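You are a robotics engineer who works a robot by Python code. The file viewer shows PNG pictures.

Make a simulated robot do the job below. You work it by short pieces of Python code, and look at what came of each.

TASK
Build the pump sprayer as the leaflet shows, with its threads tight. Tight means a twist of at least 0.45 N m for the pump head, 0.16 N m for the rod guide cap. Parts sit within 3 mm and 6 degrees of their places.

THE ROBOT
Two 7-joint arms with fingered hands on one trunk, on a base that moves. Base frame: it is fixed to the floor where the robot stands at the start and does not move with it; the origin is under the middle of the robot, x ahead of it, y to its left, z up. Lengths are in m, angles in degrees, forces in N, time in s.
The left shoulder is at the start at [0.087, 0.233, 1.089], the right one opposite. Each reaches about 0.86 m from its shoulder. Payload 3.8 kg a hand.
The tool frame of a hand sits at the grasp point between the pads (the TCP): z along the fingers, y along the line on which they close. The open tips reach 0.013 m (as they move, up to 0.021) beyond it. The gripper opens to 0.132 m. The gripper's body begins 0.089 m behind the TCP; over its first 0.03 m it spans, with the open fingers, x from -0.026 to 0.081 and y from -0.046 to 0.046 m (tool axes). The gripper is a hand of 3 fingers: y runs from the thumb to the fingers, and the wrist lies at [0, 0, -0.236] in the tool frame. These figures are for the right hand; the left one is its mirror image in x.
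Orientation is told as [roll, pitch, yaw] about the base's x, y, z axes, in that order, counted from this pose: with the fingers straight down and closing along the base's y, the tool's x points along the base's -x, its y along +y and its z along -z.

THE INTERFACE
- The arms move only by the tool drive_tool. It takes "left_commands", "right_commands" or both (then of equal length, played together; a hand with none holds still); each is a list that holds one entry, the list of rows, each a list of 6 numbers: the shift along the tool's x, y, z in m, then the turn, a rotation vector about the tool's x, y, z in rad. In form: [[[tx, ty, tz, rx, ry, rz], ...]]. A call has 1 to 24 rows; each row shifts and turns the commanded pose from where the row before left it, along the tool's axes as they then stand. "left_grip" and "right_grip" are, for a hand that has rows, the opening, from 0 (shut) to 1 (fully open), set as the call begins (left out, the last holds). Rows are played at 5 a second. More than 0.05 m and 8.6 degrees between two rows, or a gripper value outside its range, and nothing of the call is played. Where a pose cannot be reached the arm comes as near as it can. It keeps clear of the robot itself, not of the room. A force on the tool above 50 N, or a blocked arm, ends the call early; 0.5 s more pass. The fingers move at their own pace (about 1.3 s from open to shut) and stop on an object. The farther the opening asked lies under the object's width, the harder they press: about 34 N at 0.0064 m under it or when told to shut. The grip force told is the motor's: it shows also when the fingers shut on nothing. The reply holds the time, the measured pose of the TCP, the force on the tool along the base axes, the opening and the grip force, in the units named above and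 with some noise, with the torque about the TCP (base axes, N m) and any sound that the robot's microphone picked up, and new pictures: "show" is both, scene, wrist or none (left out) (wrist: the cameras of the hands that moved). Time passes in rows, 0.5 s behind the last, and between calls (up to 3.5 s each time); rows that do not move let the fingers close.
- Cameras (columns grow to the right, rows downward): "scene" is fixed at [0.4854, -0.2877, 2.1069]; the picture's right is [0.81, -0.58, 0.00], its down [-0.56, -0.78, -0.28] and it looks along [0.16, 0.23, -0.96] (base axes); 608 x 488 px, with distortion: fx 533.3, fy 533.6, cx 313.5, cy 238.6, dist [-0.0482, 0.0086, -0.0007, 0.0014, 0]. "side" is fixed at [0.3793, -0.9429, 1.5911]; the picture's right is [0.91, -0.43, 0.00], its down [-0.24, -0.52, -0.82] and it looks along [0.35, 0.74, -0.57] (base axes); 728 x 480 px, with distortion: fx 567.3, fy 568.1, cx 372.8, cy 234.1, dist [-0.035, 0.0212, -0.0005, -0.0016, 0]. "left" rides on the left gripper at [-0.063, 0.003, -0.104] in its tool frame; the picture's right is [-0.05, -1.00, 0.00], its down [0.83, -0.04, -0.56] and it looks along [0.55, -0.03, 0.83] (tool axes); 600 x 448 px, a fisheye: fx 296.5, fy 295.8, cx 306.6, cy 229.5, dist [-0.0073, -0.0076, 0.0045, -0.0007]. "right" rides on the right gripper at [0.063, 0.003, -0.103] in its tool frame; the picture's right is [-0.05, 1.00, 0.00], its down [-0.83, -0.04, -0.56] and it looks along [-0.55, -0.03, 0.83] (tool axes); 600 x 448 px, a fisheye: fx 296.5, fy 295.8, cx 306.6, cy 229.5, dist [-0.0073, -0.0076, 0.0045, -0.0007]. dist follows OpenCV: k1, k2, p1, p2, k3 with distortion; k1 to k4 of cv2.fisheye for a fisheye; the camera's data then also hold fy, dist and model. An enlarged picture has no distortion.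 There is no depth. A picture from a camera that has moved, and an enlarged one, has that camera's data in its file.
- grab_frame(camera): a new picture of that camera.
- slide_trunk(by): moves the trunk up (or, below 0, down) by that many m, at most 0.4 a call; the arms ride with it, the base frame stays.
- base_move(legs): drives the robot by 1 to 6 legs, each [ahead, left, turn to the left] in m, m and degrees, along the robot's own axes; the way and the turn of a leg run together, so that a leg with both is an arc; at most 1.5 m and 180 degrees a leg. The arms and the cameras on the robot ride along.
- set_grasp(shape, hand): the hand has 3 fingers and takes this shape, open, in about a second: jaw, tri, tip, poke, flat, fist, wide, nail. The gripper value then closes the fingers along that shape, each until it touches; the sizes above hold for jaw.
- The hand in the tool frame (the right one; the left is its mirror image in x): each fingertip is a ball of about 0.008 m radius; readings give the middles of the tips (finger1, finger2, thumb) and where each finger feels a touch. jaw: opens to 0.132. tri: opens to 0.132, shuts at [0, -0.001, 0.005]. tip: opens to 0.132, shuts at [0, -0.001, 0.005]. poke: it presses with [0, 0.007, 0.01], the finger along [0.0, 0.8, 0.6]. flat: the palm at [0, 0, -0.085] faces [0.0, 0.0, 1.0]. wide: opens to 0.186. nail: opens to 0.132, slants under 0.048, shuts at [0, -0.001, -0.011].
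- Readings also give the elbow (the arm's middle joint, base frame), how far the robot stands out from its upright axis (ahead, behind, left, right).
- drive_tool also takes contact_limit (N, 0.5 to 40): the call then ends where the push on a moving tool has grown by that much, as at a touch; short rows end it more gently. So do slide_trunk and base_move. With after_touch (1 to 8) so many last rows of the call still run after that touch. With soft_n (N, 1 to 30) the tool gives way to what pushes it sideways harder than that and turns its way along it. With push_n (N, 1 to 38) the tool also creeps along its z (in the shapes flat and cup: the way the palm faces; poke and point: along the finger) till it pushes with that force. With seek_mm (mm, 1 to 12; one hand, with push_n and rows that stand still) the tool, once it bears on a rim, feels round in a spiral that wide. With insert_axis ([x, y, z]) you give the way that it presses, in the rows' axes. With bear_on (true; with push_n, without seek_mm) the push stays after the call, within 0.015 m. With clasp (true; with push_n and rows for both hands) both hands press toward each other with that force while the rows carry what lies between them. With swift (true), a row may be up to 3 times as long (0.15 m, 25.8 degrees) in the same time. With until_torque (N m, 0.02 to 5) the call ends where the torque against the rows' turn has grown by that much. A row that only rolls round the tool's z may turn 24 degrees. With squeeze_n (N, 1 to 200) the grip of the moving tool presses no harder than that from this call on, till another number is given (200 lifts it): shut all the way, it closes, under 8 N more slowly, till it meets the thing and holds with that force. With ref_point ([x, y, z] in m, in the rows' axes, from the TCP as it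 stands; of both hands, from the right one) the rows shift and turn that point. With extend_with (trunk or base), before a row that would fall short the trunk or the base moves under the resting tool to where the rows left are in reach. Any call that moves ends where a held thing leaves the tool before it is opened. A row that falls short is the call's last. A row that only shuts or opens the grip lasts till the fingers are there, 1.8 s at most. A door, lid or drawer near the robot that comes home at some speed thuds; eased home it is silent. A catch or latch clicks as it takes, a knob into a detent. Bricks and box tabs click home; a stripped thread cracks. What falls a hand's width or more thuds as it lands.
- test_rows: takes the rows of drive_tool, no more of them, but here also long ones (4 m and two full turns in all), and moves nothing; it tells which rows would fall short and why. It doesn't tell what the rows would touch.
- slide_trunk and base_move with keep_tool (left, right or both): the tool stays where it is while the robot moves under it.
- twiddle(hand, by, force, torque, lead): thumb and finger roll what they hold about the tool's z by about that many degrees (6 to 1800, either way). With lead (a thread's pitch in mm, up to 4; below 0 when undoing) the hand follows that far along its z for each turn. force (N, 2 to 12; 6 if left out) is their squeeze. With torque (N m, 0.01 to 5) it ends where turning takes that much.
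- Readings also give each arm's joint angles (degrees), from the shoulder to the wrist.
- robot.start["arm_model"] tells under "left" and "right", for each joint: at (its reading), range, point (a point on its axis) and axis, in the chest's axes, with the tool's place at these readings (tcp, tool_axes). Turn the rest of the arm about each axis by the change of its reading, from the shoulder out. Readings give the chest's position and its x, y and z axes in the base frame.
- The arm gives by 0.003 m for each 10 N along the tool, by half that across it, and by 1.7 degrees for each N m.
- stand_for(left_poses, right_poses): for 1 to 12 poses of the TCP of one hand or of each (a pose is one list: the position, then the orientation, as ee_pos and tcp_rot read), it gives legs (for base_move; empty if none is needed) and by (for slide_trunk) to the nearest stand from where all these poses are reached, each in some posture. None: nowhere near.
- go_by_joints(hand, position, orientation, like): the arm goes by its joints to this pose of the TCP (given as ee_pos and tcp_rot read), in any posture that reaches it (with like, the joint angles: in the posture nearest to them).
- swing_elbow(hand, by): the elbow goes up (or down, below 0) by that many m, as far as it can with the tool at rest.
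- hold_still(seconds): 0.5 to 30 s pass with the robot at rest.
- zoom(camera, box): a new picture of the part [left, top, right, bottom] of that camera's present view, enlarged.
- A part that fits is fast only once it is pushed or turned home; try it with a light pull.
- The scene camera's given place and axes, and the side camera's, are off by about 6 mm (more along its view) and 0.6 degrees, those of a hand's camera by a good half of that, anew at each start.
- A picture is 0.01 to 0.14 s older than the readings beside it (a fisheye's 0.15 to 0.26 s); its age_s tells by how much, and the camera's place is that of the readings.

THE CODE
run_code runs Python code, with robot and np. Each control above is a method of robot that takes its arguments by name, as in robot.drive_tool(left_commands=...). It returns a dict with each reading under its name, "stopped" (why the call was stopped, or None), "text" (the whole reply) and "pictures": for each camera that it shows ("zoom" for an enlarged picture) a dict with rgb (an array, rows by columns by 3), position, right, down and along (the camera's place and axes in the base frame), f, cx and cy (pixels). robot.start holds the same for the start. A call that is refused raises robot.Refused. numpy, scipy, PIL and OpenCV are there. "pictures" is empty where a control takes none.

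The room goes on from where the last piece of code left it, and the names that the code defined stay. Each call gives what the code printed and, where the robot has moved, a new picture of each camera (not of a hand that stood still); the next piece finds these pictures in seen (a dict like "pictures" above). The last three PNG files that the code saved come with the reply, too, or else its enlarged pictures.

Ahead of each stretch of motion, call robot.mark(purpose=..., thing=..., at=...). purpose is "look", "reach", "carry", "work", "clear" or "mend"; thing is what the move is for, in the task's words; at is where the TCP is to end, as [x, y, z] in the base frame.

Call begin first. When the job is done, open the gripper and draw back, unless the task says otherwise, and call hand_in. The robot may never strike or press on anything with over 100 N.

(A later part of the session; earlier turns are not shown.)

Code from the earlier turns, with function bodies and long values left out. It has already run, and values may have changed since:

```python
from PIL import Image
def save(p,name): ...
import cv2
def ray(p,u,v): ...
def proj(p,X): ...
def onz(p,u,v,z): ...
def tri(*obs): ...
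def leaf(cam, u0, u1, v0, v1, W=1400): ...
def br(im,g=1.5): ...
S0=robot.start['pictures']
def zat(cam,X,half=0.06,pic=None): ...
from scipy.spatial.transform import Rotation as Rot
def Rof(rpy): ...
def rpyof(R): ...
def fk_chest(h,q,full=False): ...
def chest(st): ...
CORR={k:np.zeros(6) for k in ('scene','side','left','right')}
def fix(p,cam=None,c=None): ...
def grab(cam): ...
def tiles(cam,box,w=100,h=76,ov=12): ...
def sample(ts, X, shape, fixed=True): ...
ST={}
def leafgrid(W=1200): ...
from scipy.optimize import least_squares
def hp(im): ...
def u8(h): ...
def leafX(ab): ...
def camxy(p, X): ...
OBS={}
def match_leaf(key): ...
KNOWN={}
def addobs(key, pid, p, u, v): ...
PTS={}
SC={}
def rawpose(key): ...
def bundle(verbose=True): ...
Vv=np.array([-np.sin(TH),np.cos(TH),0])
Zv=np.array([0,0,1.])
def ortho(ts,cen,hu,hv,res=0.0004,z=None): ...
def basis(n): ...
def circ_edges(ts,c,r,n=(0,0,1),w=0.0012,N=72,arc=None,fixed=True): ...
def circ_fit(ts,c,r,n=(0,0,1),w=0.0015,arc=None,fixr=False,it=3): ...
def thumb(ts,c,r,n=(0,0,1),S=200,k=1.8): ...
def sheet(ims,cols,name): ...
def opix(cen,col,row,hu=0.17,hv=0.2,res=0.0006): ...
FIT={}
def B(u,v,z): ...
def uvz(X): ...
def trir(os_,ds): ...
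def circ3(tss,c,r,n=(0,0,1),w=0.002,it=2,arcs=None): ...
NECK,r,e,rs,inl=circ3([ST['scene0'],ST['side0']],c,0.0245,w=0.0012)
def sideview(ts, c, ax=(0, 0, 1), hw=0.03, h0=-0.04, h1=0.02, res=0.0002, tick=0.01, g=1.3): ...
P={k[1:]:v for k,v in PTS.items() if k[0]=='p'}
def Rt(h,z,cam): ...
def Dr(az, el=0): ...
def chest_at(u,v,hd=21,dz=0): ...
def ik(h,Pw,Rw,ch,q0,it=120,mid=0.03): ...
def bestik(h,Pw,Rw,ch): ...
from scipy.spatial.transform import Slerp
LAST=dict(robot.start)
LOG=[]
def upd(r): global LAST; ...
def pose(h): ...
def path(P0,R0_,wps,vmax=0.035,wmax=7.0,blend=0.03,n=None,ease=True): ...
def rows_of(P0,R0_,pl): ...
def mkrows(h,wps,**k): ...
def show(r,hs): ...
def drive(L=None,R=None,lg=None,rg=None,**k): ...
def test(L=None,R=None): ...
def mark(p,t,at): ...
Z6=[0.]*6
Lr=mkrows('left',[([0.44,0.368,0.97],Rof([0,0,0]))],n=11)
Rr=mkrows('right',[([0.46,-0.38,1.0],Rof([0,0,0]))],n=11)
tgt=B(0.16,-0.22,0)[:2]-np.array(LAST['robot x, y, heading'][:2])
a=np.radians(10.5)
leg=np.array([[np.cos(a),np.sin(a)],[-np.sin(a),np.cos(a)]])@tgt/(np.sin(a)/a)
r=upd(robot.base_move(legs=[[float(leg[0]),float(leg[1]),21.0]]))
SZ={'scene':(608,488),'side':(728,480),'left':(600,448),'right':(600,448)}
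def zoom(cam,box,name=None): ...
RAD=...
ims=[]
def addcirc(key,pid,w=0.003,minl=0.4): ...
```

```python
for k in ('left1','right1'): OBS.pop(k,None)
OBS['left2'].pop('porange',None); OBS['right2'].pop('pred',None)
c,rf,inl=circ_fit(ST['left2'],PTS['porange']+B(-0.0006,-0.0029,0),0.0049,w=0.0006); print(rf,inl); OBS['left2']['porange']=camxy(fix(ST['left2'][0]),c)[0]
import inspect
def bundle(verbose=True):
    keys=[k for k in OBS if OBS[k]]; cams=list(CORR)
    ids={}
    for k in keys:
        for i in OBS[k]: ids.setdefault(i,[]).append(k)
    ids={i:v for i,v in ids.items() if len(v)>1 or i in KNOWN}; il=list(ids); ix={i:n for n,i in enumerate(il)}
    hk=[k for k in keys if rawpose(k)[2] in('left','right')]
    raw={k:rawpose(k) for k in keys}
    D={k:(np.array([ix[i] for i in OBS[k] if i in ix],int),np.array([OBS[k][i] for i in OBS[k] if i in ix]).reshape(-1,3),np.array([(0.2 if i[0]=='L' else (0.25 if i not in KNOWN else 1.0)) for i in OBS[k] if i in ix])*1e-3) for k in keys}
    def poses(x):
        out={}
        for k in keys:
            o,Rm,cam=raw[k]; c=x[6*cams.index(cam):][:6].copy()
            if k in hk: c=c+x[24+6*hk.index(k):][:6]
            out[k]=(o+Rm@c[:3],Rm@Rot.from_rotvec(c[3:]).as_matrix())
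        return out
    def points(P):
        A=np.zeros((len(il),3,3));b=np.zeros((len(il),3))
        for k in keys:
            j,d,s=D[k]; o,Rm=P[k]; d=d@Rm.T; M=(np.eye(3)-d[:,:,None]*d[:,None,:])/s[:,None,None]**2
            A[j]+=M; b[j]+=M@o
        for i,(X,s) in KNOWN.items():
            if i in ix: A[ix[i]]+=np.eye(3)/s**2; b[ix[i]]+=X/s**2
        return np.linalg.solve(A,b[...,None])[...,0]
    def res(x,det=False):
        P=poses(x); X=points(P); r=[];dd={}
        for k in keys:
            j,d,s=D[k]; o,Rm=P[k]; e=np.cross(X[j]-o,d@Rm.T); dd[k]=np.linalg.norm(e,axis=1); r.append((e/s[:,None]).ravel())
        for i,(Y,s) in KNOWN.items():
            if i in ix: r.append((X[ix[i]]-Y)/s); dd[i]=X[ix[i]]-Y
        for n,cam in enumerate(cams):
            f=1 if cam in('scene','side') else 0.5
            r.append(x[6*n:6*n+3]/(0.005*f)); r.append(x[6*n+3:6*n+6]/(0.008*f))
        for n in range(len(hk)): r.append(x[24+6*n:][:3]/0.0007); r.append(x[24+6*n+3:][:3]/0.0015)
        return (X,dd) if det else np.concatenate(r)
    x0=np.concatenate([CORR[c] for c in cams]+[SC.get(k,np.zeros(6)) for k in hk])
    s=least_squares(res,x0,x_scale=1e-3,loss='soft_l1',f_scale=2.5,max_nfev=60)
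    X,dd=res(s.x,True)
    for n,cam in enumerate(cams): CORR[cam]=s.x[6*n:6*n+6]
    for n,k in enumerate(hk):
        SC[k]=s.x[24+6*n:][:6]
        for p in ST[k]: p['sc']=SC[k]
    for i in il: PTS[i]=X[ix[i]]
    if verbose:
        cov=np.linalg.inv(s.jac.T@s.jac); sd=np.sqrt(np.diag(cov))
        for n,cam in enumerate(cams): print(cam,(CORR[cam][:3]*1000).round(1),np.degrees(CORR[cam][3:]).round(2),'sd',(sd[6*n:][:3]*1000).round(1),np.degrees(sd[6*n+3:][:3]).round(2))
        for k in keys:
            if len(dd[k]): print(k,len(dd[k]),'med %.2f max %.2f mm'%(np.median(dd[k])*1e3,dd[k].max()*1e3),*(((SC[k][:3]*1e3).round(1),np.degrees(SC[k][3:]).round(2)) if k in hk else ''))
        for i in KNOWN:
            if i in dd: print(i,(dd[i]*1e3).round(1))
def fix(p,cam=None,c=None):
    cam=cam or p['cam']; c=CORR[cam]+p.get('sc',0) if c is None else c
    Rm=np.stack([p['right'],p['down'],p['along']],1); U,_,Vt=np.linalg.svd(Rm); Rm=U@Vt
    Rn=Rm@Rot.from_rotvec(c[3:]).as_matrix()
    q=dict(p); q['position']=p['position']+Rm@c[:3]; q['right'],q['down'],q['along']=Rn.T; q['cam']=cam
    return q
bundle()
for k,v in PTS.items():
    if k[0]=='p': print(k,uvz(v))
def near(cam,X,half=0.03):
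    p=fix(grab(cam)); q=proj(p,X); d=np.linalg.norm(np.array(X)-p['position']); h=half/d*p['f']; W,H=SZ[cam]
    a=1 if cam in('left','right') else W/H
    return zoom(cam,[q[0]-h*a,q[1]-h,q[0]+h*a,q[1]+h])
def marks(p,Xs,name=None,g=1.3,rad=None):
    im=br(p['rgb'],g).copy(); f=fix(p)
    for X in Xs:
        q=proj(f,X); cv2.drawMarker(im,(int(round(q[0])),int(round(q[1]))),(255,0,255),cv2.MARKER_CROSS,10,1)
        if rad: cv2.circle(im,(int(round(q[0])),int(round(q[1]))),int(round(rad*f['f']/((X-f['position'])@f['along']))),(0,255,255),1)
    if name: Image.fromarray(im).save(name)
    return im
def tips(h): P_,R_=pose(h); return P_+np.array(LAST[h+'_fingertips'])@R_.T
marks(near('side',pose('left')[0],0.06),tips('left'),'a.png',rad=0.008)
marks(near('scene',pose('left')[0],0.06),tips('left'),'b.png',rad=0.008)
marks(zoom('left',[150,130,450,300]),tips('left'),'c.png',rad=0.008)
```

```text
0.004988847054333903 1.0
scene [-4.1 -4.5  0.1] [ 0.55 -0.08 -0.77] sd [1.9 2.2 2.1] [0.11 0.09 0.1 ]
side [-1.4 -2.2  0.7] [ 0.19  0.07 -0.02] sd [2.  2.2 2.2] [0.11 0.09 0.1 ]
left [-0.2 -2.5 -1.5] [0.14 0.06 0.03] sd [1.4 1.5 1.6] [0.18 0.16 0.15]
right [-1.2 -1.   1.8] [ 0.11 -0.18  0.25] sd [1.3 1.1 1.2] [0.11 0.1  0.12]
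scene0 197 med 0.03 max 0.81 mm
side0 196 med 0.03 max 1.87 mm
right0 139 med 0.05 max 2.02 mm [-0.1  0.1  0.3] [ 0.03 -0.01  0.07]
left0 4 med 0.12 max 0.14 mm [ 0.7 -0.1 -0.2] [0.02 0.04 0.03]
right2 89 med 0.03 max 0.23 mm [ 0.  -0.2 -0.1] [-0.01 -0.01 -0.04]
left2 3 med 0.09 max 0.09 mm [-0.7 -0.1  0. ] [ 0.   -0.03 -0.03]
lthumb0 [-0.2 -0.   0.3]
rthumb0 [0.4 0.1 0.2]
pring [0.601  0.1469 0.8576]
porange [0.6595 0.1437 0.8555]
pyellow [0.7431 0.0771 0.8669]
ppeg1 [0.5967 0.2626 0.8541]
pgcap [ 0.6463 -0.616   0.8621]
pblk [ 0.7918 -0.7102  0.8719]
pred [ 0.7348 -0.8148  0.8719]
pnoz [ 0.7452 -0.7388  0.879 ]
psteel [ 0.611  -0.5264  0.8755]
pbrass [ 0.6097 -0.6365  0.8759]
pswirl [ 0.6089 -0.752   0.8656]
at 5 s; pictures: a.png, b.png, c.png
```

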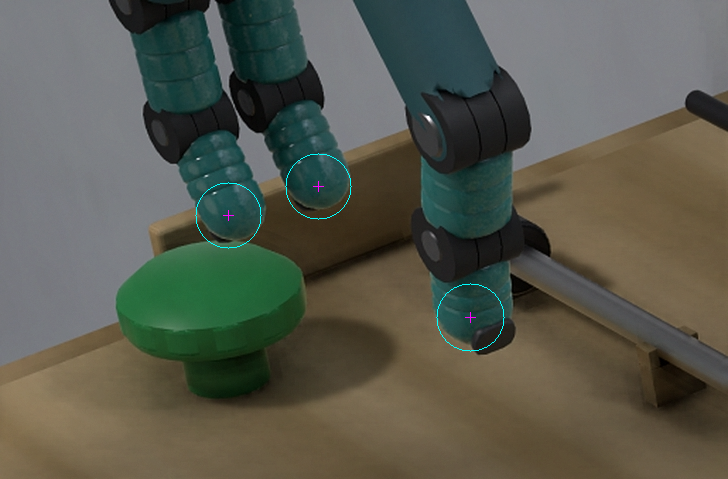

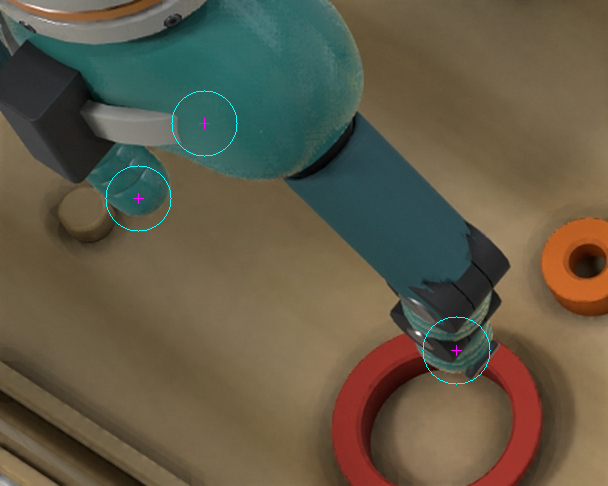

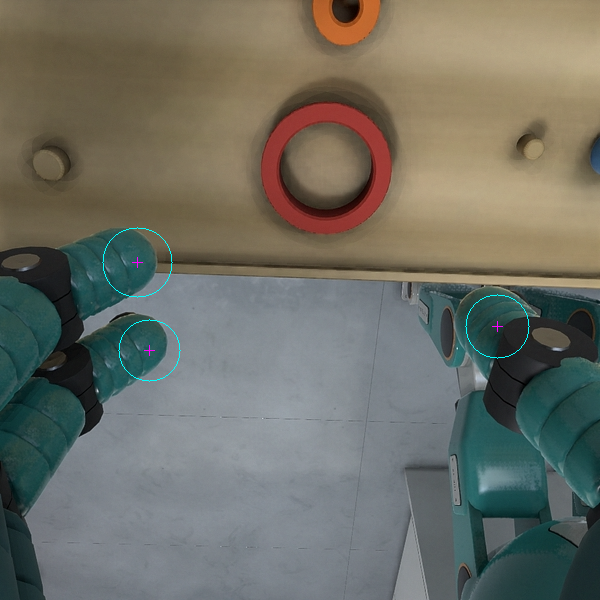

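```python
EST={}
def meas(h):
    c,Rc=chest(LAST); P_,A=fk_chest(h,LAST[h+'_joint angles'])
    Pm=np.array(LAST[h+'_ee_pos']); Pf=c+Rc@P_
    return (0.65*Pm+0.35*Pf if np.linalg.norm(Pm-Pf)<0.004 else Pm),Rof(LAST[h+'_tcp_rot'])
def pose(h): return EST.get(h) or meas(h)
def upd(r,pred=None):
    global LAST
    if 'left_ee_pos' in r or 'right_ee_pos' in r: LAST={**LAST,**r}; LOG.append({k:v for k,v in r.items() if k!='pictures'})
    for h in ('left','right'):
        if h+'_ee_pos' not in r: continue
        Pm,Rm=meas(h); pr=(pred or {}).get(h) or EST.get(h)
        if pr is not None and np.linalg.norm(pr[0]-Pm)<0.0025 and Rot.from_matrix(pr[1].T@Rm).magnitude()<0.01:
            g=0.6 if h in (pred or {}) else 0.3
            EST[h]=(pr[0]+g*(Pm-pr[0]),pr[1]@Rot.from_rotvec(g*Rot.from_matrix(pr[1].T@Rm).as_rotvec()).as_matrix())
        else: EST[h]=(Pm,Rm)
    return r
def play(P_,R_,rows):
    for r in rows: P_=P_+R_@np.array(r[:3]); R_=R_@Rot.from_rotvec(r[3:]).as_matrix()
    return P_,R_
def show(r,hs):
    if r.get('stopped'): print('STOPPED:',r['stopped'])
    for h in hs:
        P_,R_=pose(h)
        print(h,'t',LAST['time'],'uvz',uvz(P_).round(4),'rot',LAST[h+'_tcp_rot'],'F',uvz(LAST[h+'_ft_force']).round(1),'M',uvz(LAST[h+'_moment']).round(2),'w',LAST[h+'_gripper_width'],'g',LAST[h+'_grip_force'],'q',LAST[h+'_joint angles'])
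    std=[h+'_'+k for h in('left','right') for k in('ee_pos','tcp_rot','ft_force','moment','gripper_width','grip_force','shape','fingertips','joint angles','elbow')]+['time','trunk travel left (down, up)','robot x, y, heading','stands out','chest position','chest axes']
    for l in r['text'].split('\n'):
        if l.split(':')[0] not in std and 'joints allow' not in l: print('  |',l)
def drive(L=None,R=None,lg=None,rg=None,**k):
    a={};pred={}
    if L is not None: a['left_commands']=[L]; pred['left']=play(*pose('left'),L)
    if R is not None: a['right_commands']=[R]; pred['right']=play(*pose('right'),R)
    if lg is not None: a['left_grip']=float(lg)
    if rg is not None: a['right_grip']=float(rg)
    r=robot.drive_tool(**a,**k)
    if r.get('stopped') or 'push_n' in k or 'ref_point' in k or 'soft_n' in k:
        for h in pred: EST.pop(h,None)
        pred={}
    upd(r,pred); show(r,[h for h,x in (('left',L),('right',R)) if x is not None]); return r
def dh(h,rows,g=None,**k): return drive(L=rows,lg=g,**k) if h=='left' else drive(R=rows,rg=g,**k)
def go(h,wps,g=None,vmax=0.035,wmax=7.0,blend=0.03,n=None,ease=True,tail=0,**k):
    rows=mkrows(h,wps,vmax=vmax,wmax=wmax,blend=blend,n=n,ease=ease)+[Z6]*tail
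    assert len(rows)<=24,len(rows)
    return dh(h,rows,g,**k)
def W(w): return w/0.132
for h in ('left','right'): EST[h]=meas(h)
RL0=Rt('left',-Zv,Dr(0))
tg=B(0.6008,0.1463,0.860)
mark('reach','seal ring',tg)
go('left',[(tg+0.03*Zv,RL0),(tg,RL0,0.012)],g=W(0.066),blend=0.01)
dh('left',[Z6],0,squeeze_n=12)
print(LAST['left_fingertips'])
```

```text
left t 6.9 uvz [0.6009 0.146  0.8602] rot [0.2, 0.1, 21.1] F [0.1 0.3 0.9] M [ 0.07 -0.03  0.04] w 0.0654 g 0.0 q [101.2, 99.4, -76.8, 116.2, -80.6, 79.7, -49.7]
  | left_touch: [[-0.0118, 0.0425, 0.014], [0.0111, 0.0417, 0.0141], -]
left t 8.3 uvz [0.6013 0.1459 0.8604] rot [0.1, 0.0, 21.0] F [0.5 0.9 1.5] M [0.02 0.02 0.  ] w 0.0475 g 12.2 q [101.3, 99.4, -76.8, 116.1, -80.6, 79.7, -49.7]
  | left_mean force: [-0.04, 0.33, 1.14]
  | left_touch: [[-0.0075, 0.0257, 0.0046], [0.0107, 0.0288, 0.0071], [0.0011, -0.0254, 0.0042]]
  | right_mean force: [0.04, 0.08, 0.09]
[[-0.0119, 0.0317, 0.0049], [0.0123, 0.0337, 0.005], [0.0, -0.0309, 0.0038]]
at 8 s; pictures: scene, left, side
```

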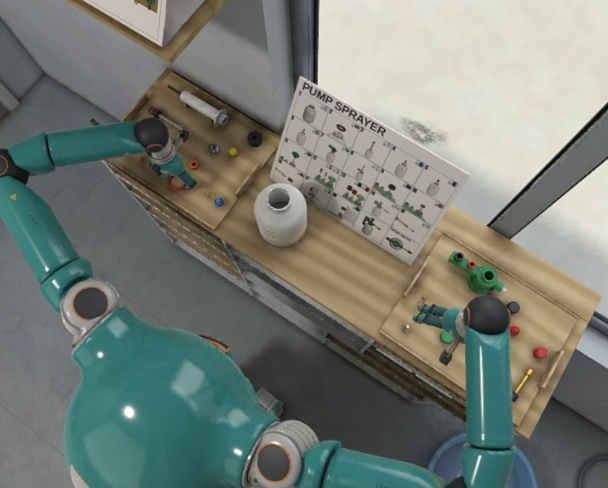

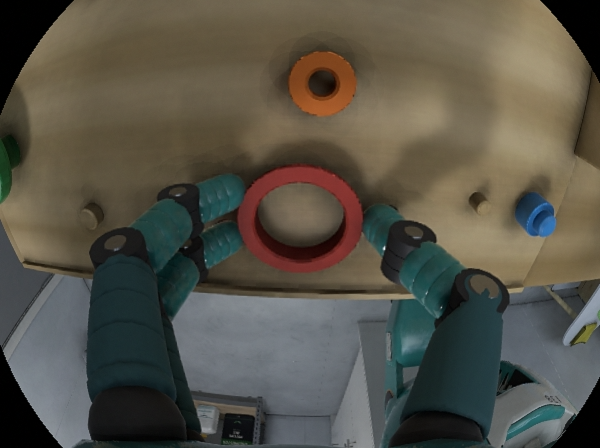

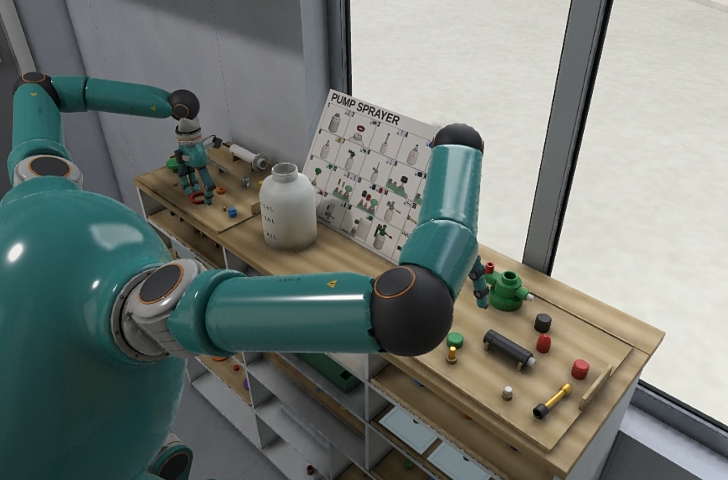

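```python
sd=fix(S0['side'],'side')
d=ray(fix(S0['scene'],'scene'),170,58); o=fix(S0['scene'],'scene')['position']
for z in (1.25,1.3,1.35,1.4,1.45,1.5):
    X=o+d*(z-o[2])/d[2]; a=uvz(X); print(a.round(3),proj(sd,X).round(0),proj(sd,B(0.85,a[1],z)).round(0))
MOUNT={'left':np.array([-0.0637,0.0040,-0.1035]),'right':np.array([0.0640,0.0036,-0.1035])}
MAX={}
for h,ks in (('left',('left0','left1','left2')),('right',('right0','right1','right2'))):
    Rs=[]
    for k,lg in zip(ks,(robot.start,LOG[0],LOG[1])):
        Rs.append(Rof(lg[h+'_tcp_rot']).T@rawpose(k)[1])
    MAX[h]=Rot.from_matrix(Rs).mean().as_matrix()
def intool(p):
    # the same picture, its camera placed in the tool frame
    h=p['cam']; q={k:v for k,v in p.items() if k!='sc'}; q['position']=MOUNT[h]; q['right'],q['down'],q['along']=MAX[h].T; return q
def atpose(p,PR=None):
    h=p['cam']; P_,R_=PR or pose(h); q={k:v for k,v in p.items() if k!='sc'}; q['position']=P_+R_@MOUNT[h]; q['right'],q['down'],q['along']=(R_@MAX[h]).T; return q
p=atpose(near('left',pose('left')[0],0.045))
c,rf,inl=circ_fit([p],PTS['pring'],0.027,w=0.002); P_,R_=pose('left'); print(R_.T@(c-P_),rf,inl)
c2,rf2,inl=circ_fit([p],PTS['pring'],0.0208,w=0.001); print(R_.T@(c2-P_),rf2,inl)
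ST['left3']=[p]+[atpose(near('left',PTS[k],0.02)) for k in ('porange','ppeg1')]+[atpose(near('left',P['blue'],0.02))]
ims=[thumb([p],c,rf,S=400),thumb([p],c2,rf2,S=400)]; addcirc('left3','orange',0.001); addcirc('left3','peg1',0.001); sheet(ims[:2],2,'a.png')
marks(p,tips('left'),'b.png',rad=0.008)
save(ST['left3'][-1],'c.png')
```

```text
[0.71  0.135 1.25 ] [216.  29.] [266.  18.]
[0.689 0.102 1.3  ] [213.  10.] [273.  -2.]
[0.669 0.068 1.35 ] [209. -11.] [280. -24.]
[0.648 0.035 1.4  ] [205. -35.] [288. -47.]
[0.627 0.002 1.45 ] [201. -61.] [296. -72.]
[ 0.606 -0.032  1.5  ] [196. -90.] [305. -99.]
[0.002  0.0032 0.0029] 0.027085131361373006 0.6805555555555556
[0.0009 0.0017 0.0029] 0.02113232980369795 0.4027777777777778
left3 orange 5.55 0.49 [-0.6  0.   0. ]
left3 peg1 6.52 0.64 [-1.2  1.   0. ]
at 8 s; pictures: a.png, b.png, c.png
```

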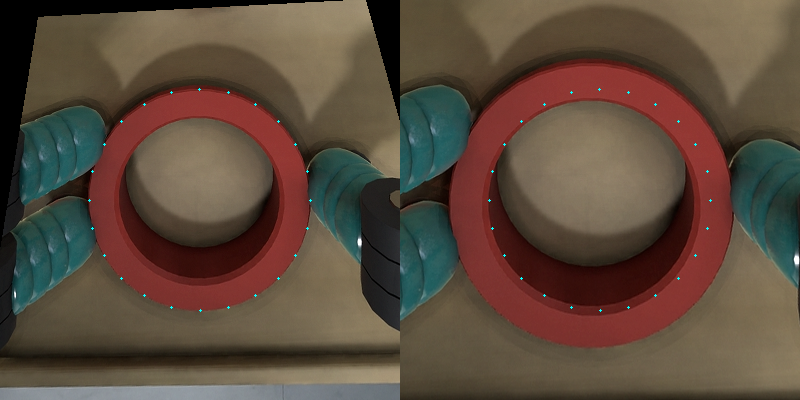

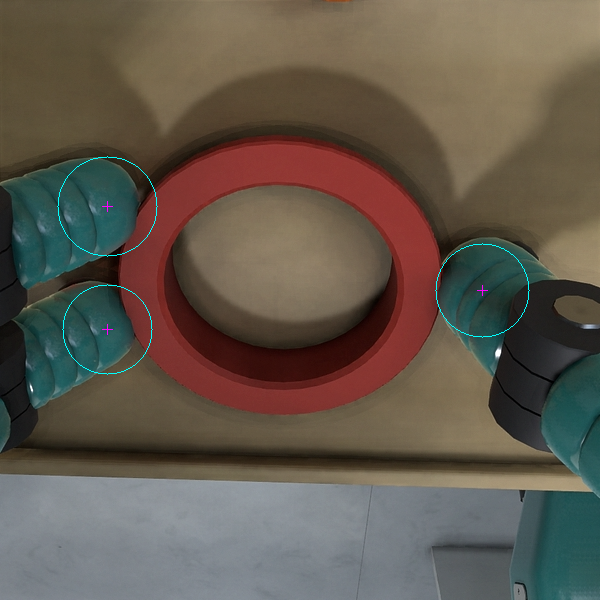

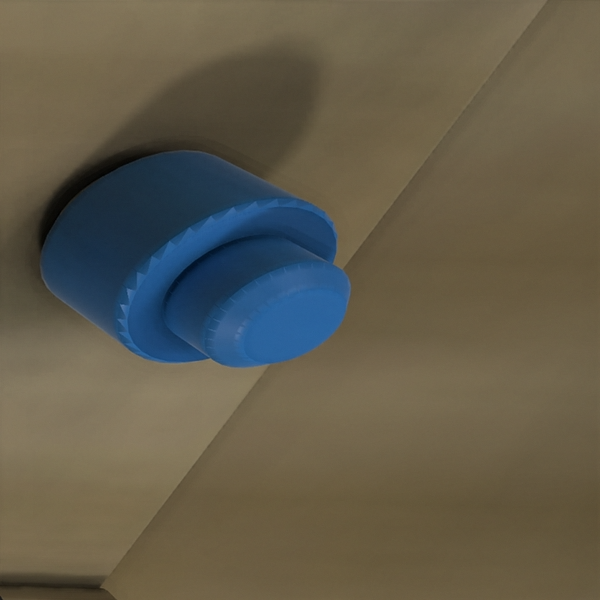

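```python
OBS['left3'].pop('porange',None)
NECK,r,e,rs,inl=circ3([ST['scene0'],ST['side0']],NECK,0.0245,w=0.001); print(uvz(NECK),r,e)
for k in ('scene0','side0'):
    c,_,_=circ_fit(ST[k],NECK,r,w=0.0006); OBS[k]['pneck']=camxy(fix(ST[k][0]),c)[0]
PTS['pneck']=NECK.copy(); RAD['neck']=r
off=np.array([0.002,0.0025,0])
tg=NECK+0.026*Zv-RL0@off
P_,R_=pose('left')
mark('carry','seal ring',tg)
go('left',[(P_+0.04*Zv,RL0,0.025),(B(0.60,0.06,1.0),RL0),(B(0.625,-0.05,1.055),RL0),(tg+0.01*Zv,RL0),(tg,RL0,0.012)],blend=0.025)
```

```text
[ 0.66   -0.1368  1.019 ] 0.02441003671333273 [0.04, 0.04]
left t 11.5 uvz [ 0.6624 -0.1387  1.0448] rot [0.1, 0.1, 21.1] F [-0.8 -0.1 -0.1] M [-0.05 -0.01  0.03] w 0.0463 g 12.6 q [131.1, 53.0, -71.0, 88.8, -70.1, 103.6, -21.5]
  | left_touch: [[-0.0095, 0.026, 0.0047], [0.0095, 0.0287, 0.0051], [0.0023, -0.025, 0.0039]]
at 11 s; pictures: scene, left, side
```

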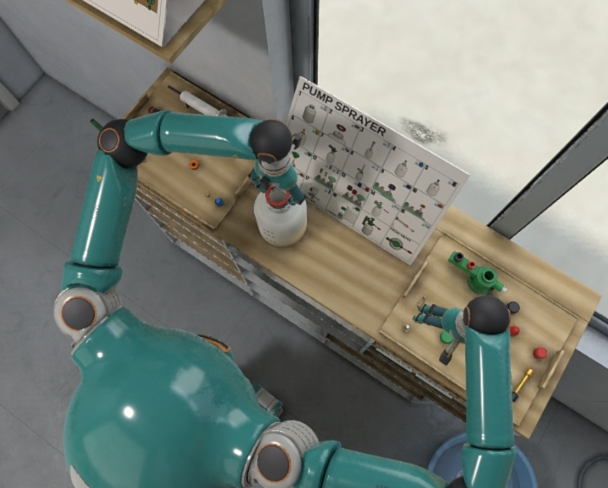

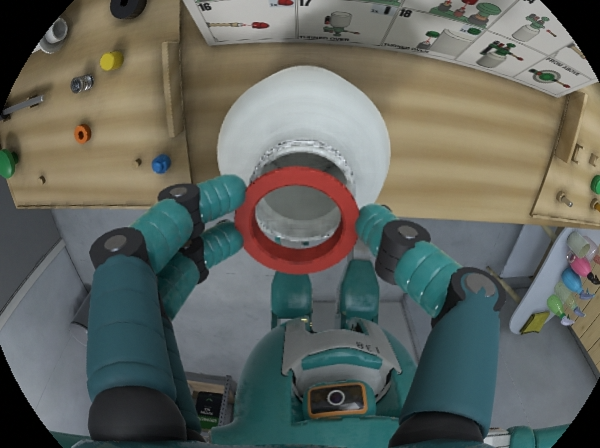

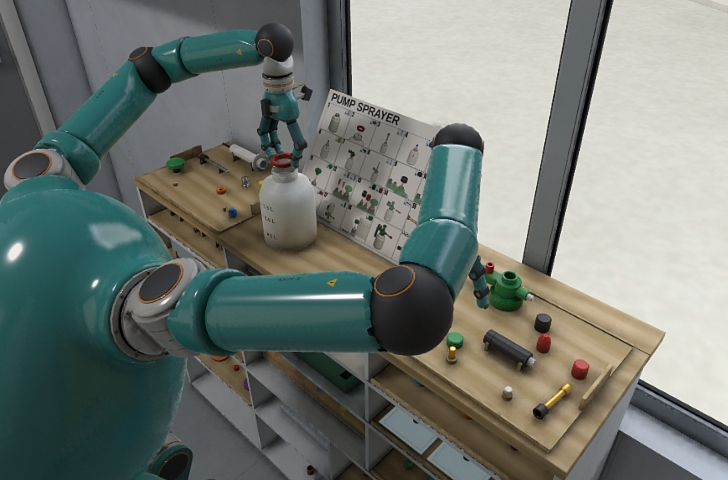

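```python
P_,R_=pose('left')
pl=near('left',NECK+0.012*Zv,0.045); ps=near('side',NECK+0.012*Zv,0.045); pcs=near('scene',NECK+0.012*Zv,0.045)
save(pl,'a.png');save(ps,'b.png');save(pcs,'c.png')
ST['left4']=[atpose(pl)]+[atpose(p) for p in tiles('left',[100,0,520,120],120,120)]
try: match_leaf('left4')
except Exception as e: print(e)
```

```text
left4 320 50 [0.12   0.1567]
at 11 s; pictures: a.png, b.png, c.png
```

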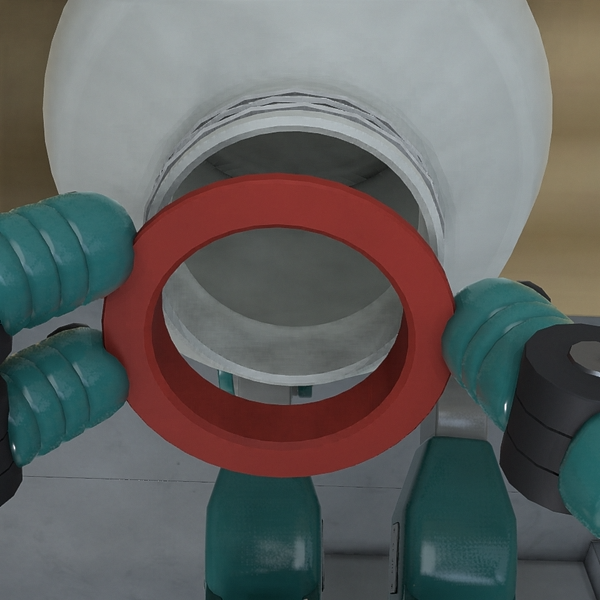

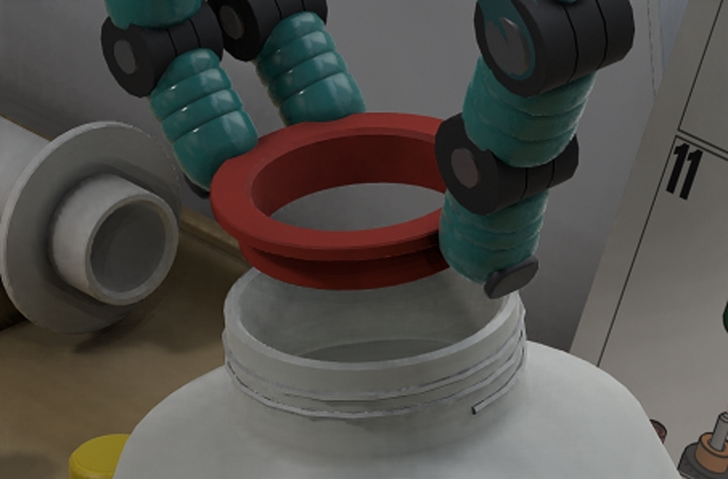

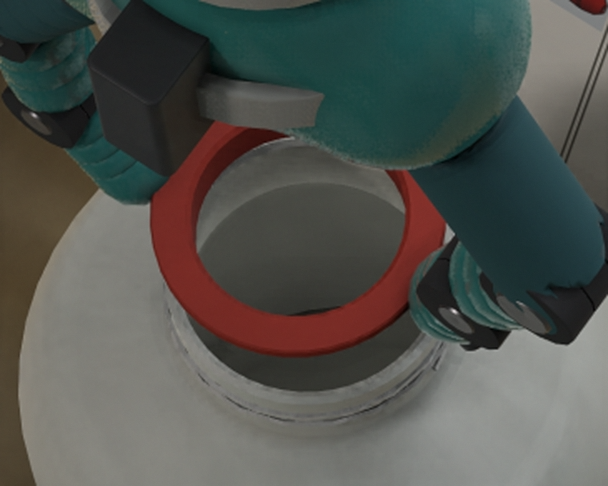

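```python
ims=[]; addcirc('left4','neck',0.0012,minl=0.3)
ST['left4']+= [atpose(near('left',PTS[k],0.02)) for k in ('porange','pyellow','ppeg1','psteel')]
for k in ('orange','yellow','peg1','steel'): addcirc('left4',k,0.001,minl=0.45)
c0=P_+R_@np.array([0.002,0.0028,0.0029])
for key,ts in (('left4',[ST['left4'][0]]),('side0',[ps]),('scene0',[pcs])):
    c,rf,inl=circ_fit(ts,c0,0.0268,w=0.0012); print(key,uvz(c),rf,inl); ims.append(thumb(ts,c,rf,S=160)); OBS[key]['pring4']=camxy(fix(ts[0]),c)[0]
sheet(ims,4,'a.png')
bundle(); print(uvz(PTS['pring4']),uvz(PTS['pneck']))
```

```text
left4 neck 25.19 0.6 [0.2 0.7 0. ]
left4 orange 4.92 0.33 [ 0.  -0.5  0. ]
left4 yellow 9.61 0.5 [-0.3 -1.1  0. ]
left4 peg1 6.06 0.47 [-0.2  0.3  0. ]
left4 steel 2.99 0.85 [-0.1  0.7  0. ]
left4 [ 0.6598 -0.1343  1.0419] 0.027476606116623784 0.75
side0 [ 0.6606 -0.1347  1.0419] 0.026388288531913582 0.5277777777777778
scene0 [ 0.6601 -0.1361  1.0419] 0.026860905547822823 0.7777777777777778
scene [-4.2 -5.6  1.5] [ 0.5 -0.1 -0.8] sd [1.7 1.9 1.9] [0.1  0.08 0.09]
side [-0.8 -2.8  2.2] [ 0.16  0.01 -0.01] sd [1.8 1.9 2.1] [0.1  0.08 0.09]
left [ 0.5 -1.6 -1.6] [0.2  0.03 0.01] sd [1.1 1.2 1.2] [0.12 0.11 0.1 ]
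right [-0.6 -0.8  2. ] [ 0.18 -0.18  0.21] sd [1.3 1.1 1.2] [0.1  0.1  0.11]
scene0 204 med 0.04 max 0.77 mm
side0 198 med 0.04 max 1.73 mm
right0 139 med 0.05 max 1.88 mm [-0.2  0.4  0.2] [ 0.04 -0.03  0.06]
left0 4 med 0.16 max 0.19 mm [ 0.7 -0.1  0.2] [-0.02  0.05  0.03]
right2 89 med 0.03 max 0.26 mm [ 0.2 -0.5 -0.1] [-0.02  0.01 -0.03]
left2 3 med 0.12 max 0.14 mm [-1.   0.1  0.3] [-0.01 -0.04 -0.04]
left3 1 med 0.06 max 0.06 mm [ 0.2 -0.7  0.1] [0.02 0.01 0.02]
left4 55 med 0.12 max 1.12 mm [ 0.   0.6 -0.7] [ 0.03 -0.02 -0.01]
lthumb0 [-0.2 -0.   0.2]
rthumb0 [0.6 0.1 0.2]
[ 0.6592 -0.1355  1.0426] [ 0.6593 -0.1368  1.0191]
at 11 s; pictures: a.png
```

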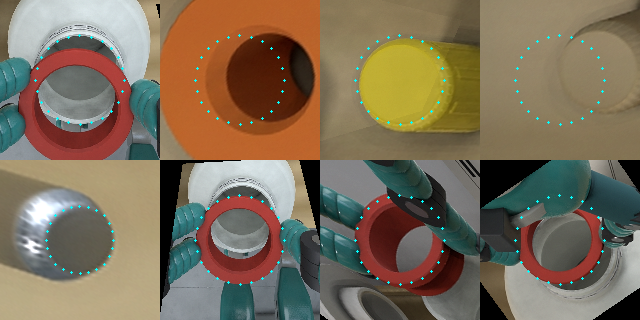

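```python
for k in ('ppeg1','pyellow','pneck','porange'): OBS['left4'].pop(k,None)
OBS['side0'].pop('pring4'); bundle(False)
def circpts(c,r,n=(0,0,1),N=48):
    e1,e2,n=basis(n); th=np.linspace(0,2*np.pi,N,endpoint=False); return np.array(c)+r*(np.cos(th)[:,None]*e1+np.sin(th)[:,None]*e2)
def over(p,circs,name=None,g=1.3,N=48):
    im=br(p['rgb'],g).copy(); f=fix(p); cols=[(0,255,255),(255,255,0),(255,0,255),(0,255,0),(255,128,0),(255,255,255)]
    for i,cc in enumerate(circs):
        for q in proj(f,circpts(*cc,N=N)): cv2.circle(im,(int(round(q[0]*8)),int(round(q[1]*8))),8,cols[i%6],-1,cv2.LINE_AA,3)
    if name: Image.fromarray(im).save(name)
    return im
print(uvz(PTS['pring4']),uvz(PTS['pneck']))
cs=[(PTS['pring4'],0.0270),(PTS['pring4'],0.0204),(PTS['pneck'],0.0245),(PTS['pring4']-0.012*Zv,0.0235)]
over(ST['left4'][0],cs,'a.png');over(ps,cs,'b.png')
im1=over(ST['left4'][-4],[(PTS['porange'],0.0049),(PTS['porange']+0.0008*Zv,0.0115)]);im2=over(ST['left4'][-2],[(PTS['ppeg1'],0.0063)]);im3=over(ST['left4'][-3],[(PTS['pyellow'],0.0097)])
sheet([im1,im2,im3],3,'c.png')
```

```text
[ 0.6592 -0.1357  1.0436] [ 0.6597 -0.1364  1.0186]
at 11 s; pictures: a.png, b.png, c.png
```

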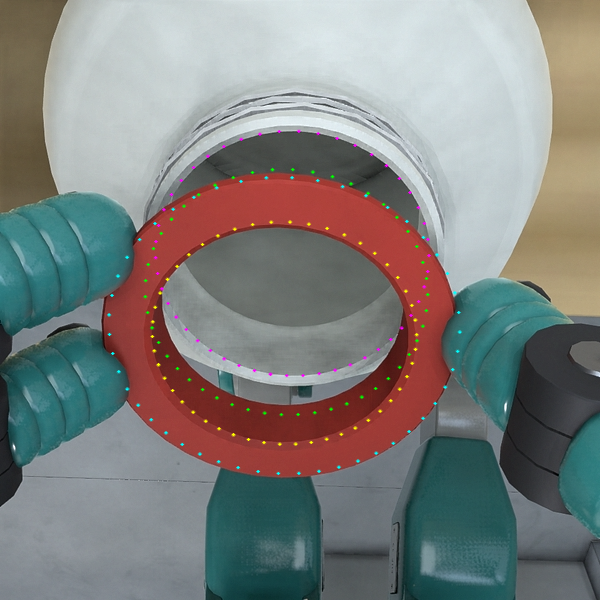

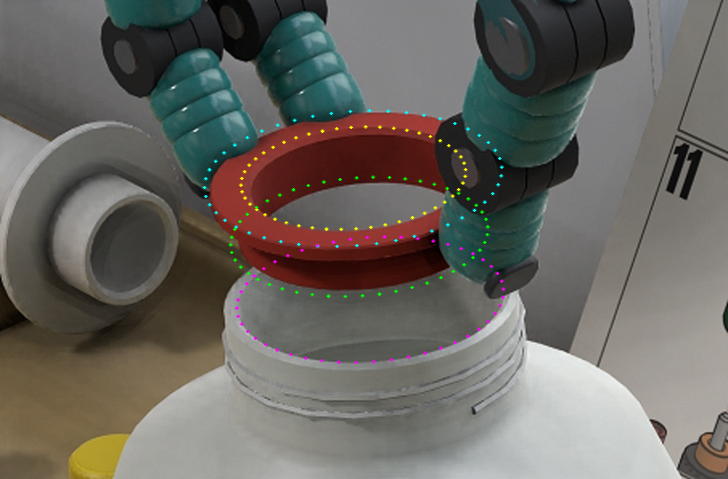

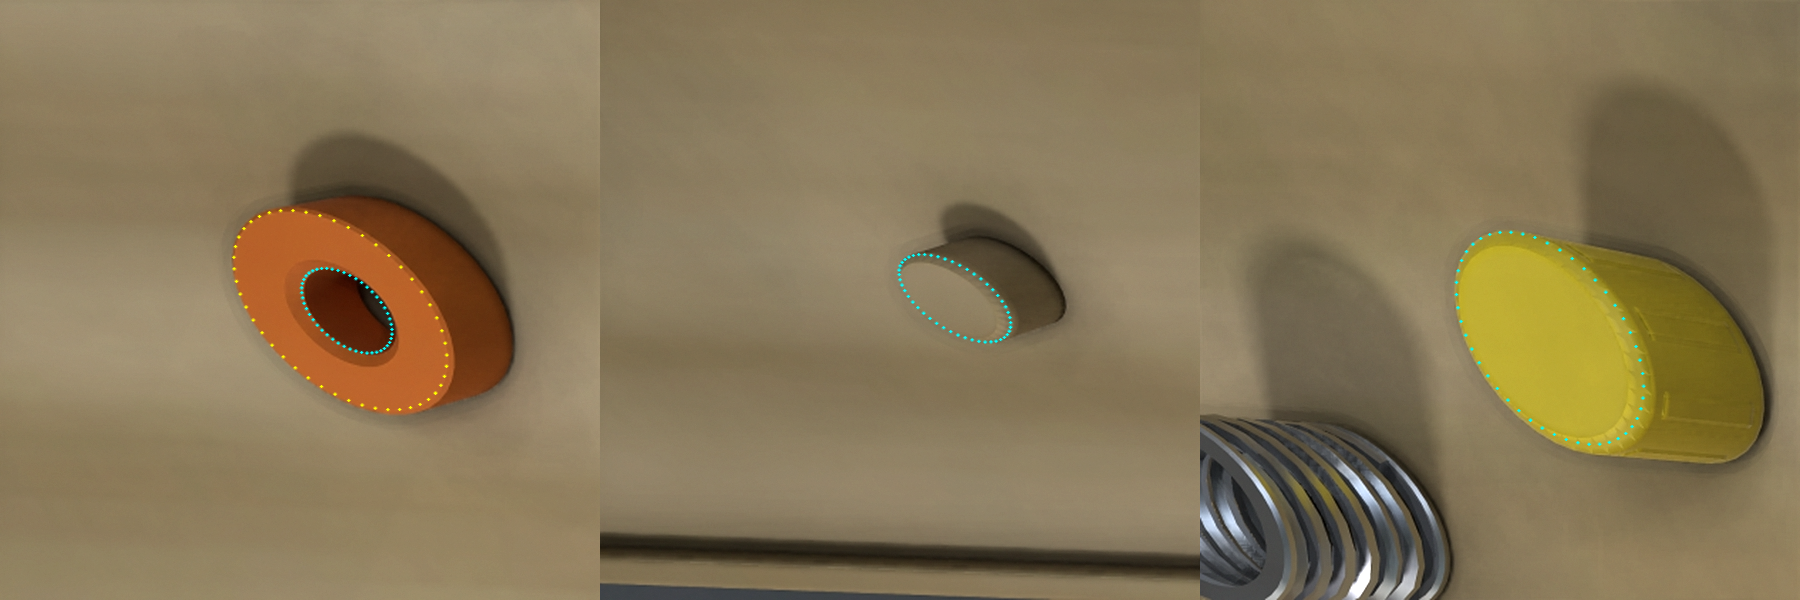

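```python
P_,R_=pose('left'); d=B(0.0004,-0.0009,0)
mark('carry','seal ring',P_+d-0.0215*Zv)
r=go('left',[(P_+d-0.008*Zv,None),(P_+d-0.023*Zv,None)],vmax=0.004,blend=0,ease=False,contact_limit=3)
```

```text
left t 12.9 uvz [ 0.6619 -0.1387  1.0242] rot [0.0, 0.0, 21.0] F [0.9 0.1 2.3] M [-0.01 -0.03 -0.02] w 0.0458 g 11.9 q [129.0, 53.4, -71.4, 91.3, -71.5, 101.4, -20.7]
  | left_touch: [[-0.009, 0.0245, 0.0049], [0.0095, 0.0269, 0.0055], [0.0012, -0.0248, 0.0046]]
at 13 s; pictures: scene, left, side
```

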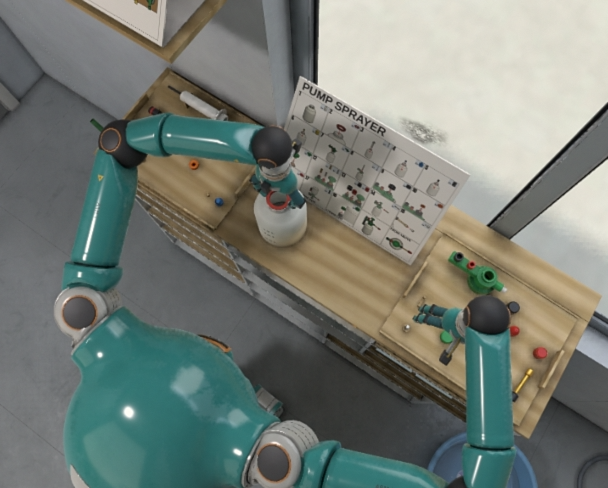

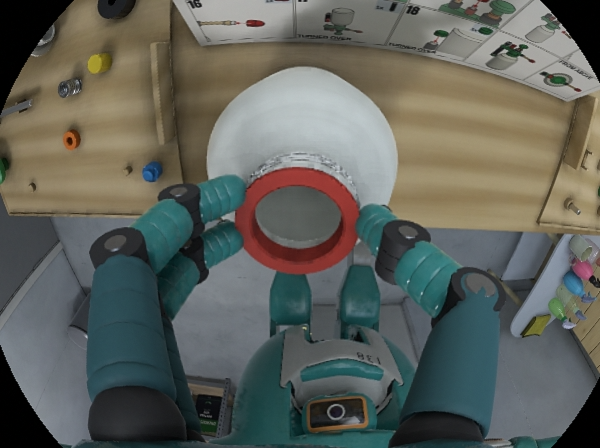

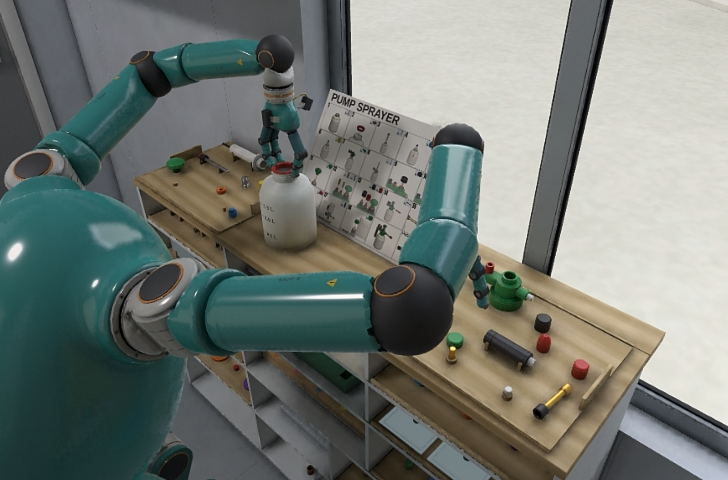

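```python
ps=near('side',NECK,0.04); over(ps,[(NECK+0.003*Zv,0.027),(NECK+0.003*Zv,0.0204)],'a.png')
```

```text
at 13 s; pictures: a.png
```

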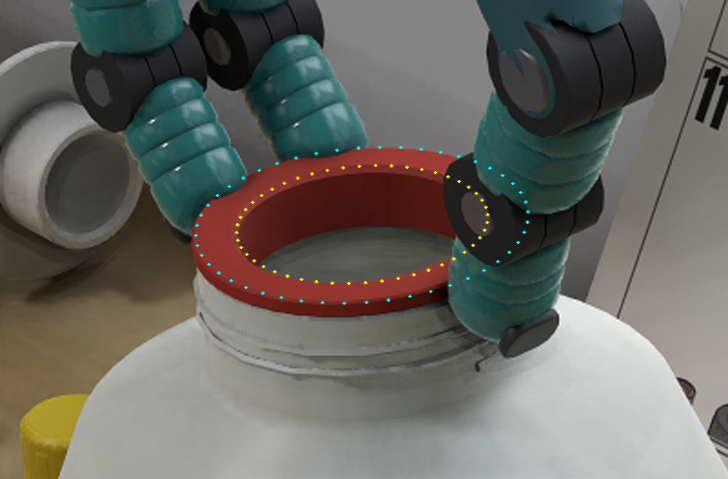

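```python
ST['left5']=[atpose(p) for p in tiles('left',[0,0,200,200],110,110)]
c0=B(0.797,0.146,0.876)
def faceview(ts,c,n,h=0.035,S=350):
    e1,e2,n=basis(n); a,b=np.meshgrid(np.linspace(-h,h,S),np.linspace(h,-h,S))
    return br(sample(ts,c+a.reshape(-1,1)*e1+b.reshape(-1,1)*e2,(S,S)),1.4)
c,r,e,rs,inl=circ3([ST['scene0'],ST['side0']],c0,0.0115,n=-Vv,w=0.003,it=3); print(uvz(c),r,e,rs,inl)
pS=near('side',c+0.06*Vv,0.07); pC=near('scene',c+0.08*Vv,0.10)
cs=[(c,r,Vv),(c,0.015,Vv),(c+0.016*Vv,0.027,Vv),(c+0.135*Vv,0.015,Vv),(c+0.186*Vv,0.0035,Vv)]
over(pS,cs,'a.png');over(pC,cs,'b.png')
CYL=c
```

```text
[0.797  0.1447 0.8754] 0.011314871416352217 [0.2, 0.2] [11.09 11.54] [np.float64(0.33), np.float64(0.46)]
at 13 s; pictures: a.png, b.png
```

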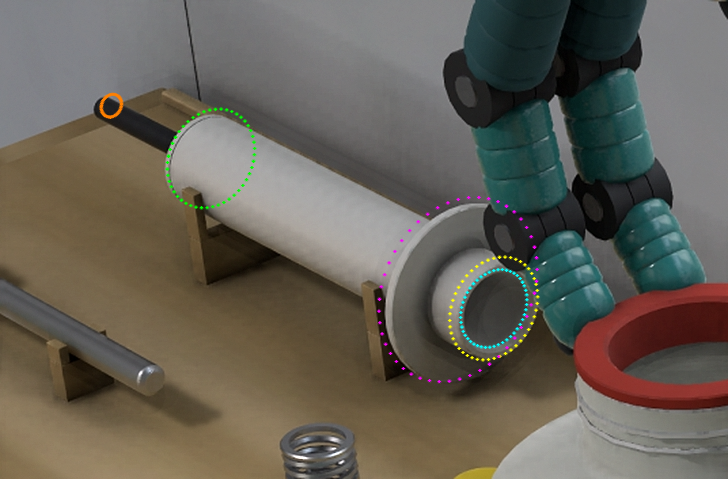

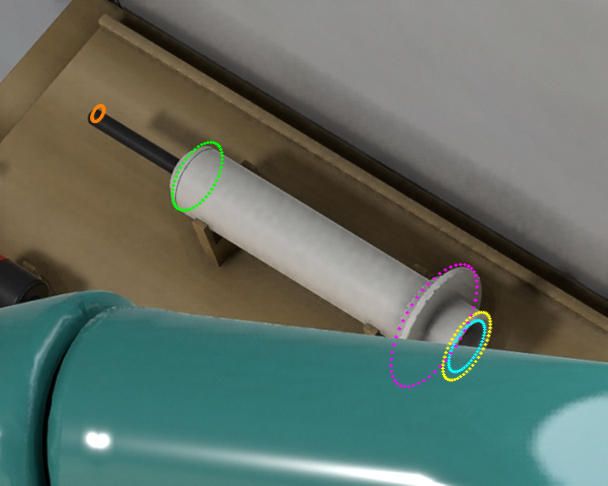

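```python
AXC=Dr(90.6)
GC=CYL+0.076*AXC
RC=Rt('left',Dr(0.6,-70),-AXC)
pre=GC-RC[:,2]*0.055
P_,R_=pose('left')
mark('clear','seal ring',P_+0.025*Zv)
dh('left',[Z6],W(0.062))
mark('reach','pump cylinder',pre)
Rm=Slerp([0,1],Rot.from_matrix([R_,RC]))
wps=[(P_+0.028*Zv,R_,0.02),(B(0.665,-0.03,1.04),Rm(0.3).as_matrix()),(B(0.73,0.16,0.975),Rm(0.85).as_matrix()),(pre,RC,0.025)]
rows=mkrows('left',wps,wmax=7.5); print(len(rows)); r=test(rows)
if 'every row' in r['text']: dh('left',rows)
```

```text
left t 14.1 uvz [ 0.6619 -0.1394  1.0216] rot [0.0, 0.1, 21.0] F [ 0.2 -0.1 -0.2] M [ 0.02  0.02 -0.05] w 0.0611 g 0.1 q [128.8, 53.4, -71.4, 91.5, -71.6, 101.2, -20.6]
  | left_mean force: [-0.15, -0.01, 0.83]
  | right_mean force: [0.06, -0.28, -0.14]
17
every row is in reach
left fingertips at the last pose, as now bent (base frame): [[0.687, 0.488, 0.936], [0.679, 0.51, 0.935], [0.614, 0.472, 0.91]]
left t 18.0 uvz [0.7783 0.2209 0.9278] rot [20.1, 0.0, -68.5] F [-0.3  0.3 -0.6] M [-0.    0.02  0.  ] w 0.0612 g 0.1 q [105.3, 90.1, -73.4, 84.5, -86.3, 72.2, -158.9]
at 18 s; pictures: scene, left, side
```

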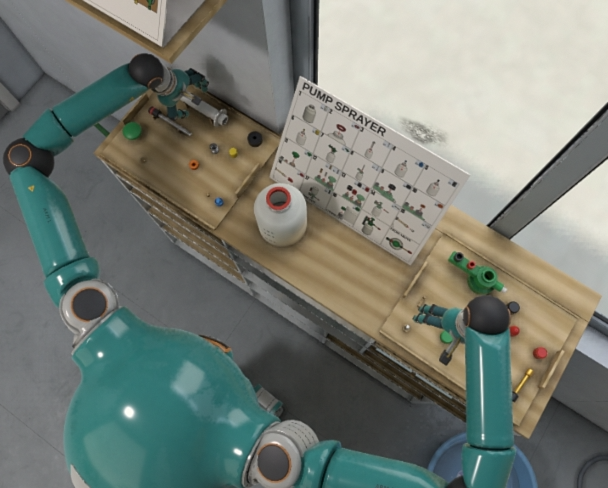

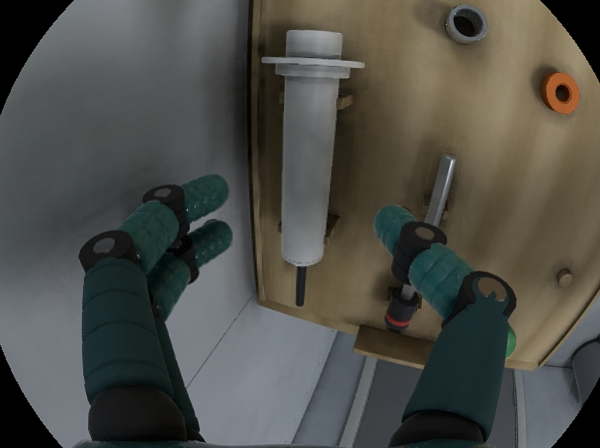

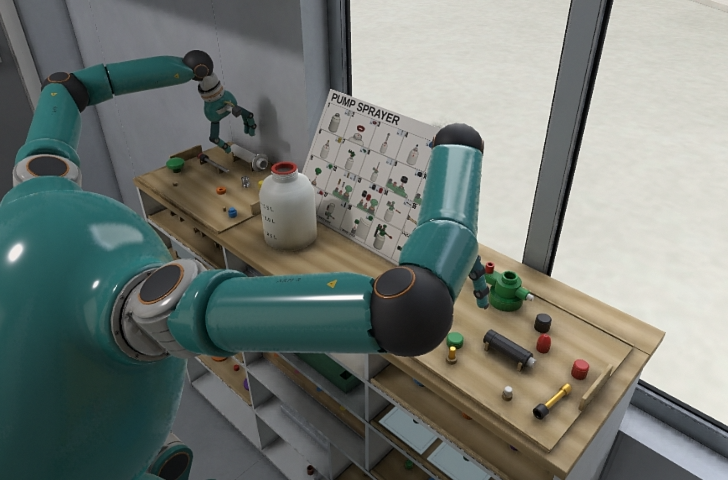

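```python
ST['left6']=[atpose(p) for p in tiles('left',[250,15,380,320],130,130)+tiles('left',[370,140,480,345],110,110)+[zoom('left',[425,0,505,60]),zoom('left',[520,55,600,135]),zoom('left',[530,245,595,310])]]
ims=[]
for k in ('orange','peg1'): addcirc('left6',k,0.001,minl=0.6)
ROD=B(0.7205,0.197,0.861)
a=sideview(ST['left6'],CYL,ax=-AXC,hw=0.04,h0=-0.2,h1=0.01,res=0.00025)
b=sideview(ST['scene0'],CYL,ax=-AXC,hw=0.04,h0=-0.2,h1=0.01,res=0.00025)
c=sideview(ST['left6'],ROD,ax=-AXC,hw=0.025,h0=-0.2,h1=0.01,res=0.00025)
d=sideview(ST['scene0'],ROD,ax=-AXC,hw=0.025,h0=-0.2,h1=0.01,res=0.00025)
e=sideview(ST['side0'],ROD,ax=-AXC,hw=0.025,h0=-0.2,h1=0.01,res=0.00025)
Image.fromarray(np.hstack([a,b,c,d,e])).save('a.png')
save(ST['left6'][-3],'b.png')
ps=near('side',NECK,0.04); pc_=near('scene',NECK,0.04)
RING,r,e,rs,inl=circ3([[ps],[pc_]],NECK+0.003*Zv,0.0195,w=0.0015); print(uvz(RING),r,e,rs,inl,uvz(PTS['pneck']))
Image.fromarray(np.hstack([over(ps,[(RING,r)])[:479],over(pc_,[(RING,r)])[:479]])).save('c.png')
```

```text
left6 orange 4.89 0.42 [-0.5 -0.9  0. ]
left6 peg1 6.51 0.74 [-0.6 -1.2  0. ]
[ 0.6593 -0.1363  1.0217] 0.020017418642096375 [0.12, 0.12] [20.52 19.51] [np.float64(0.85), np.float64(0.96)] [ 0.6597 -0.1364  1.0186]
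at 18 s; pictures: a.png, b.png, c.png
```

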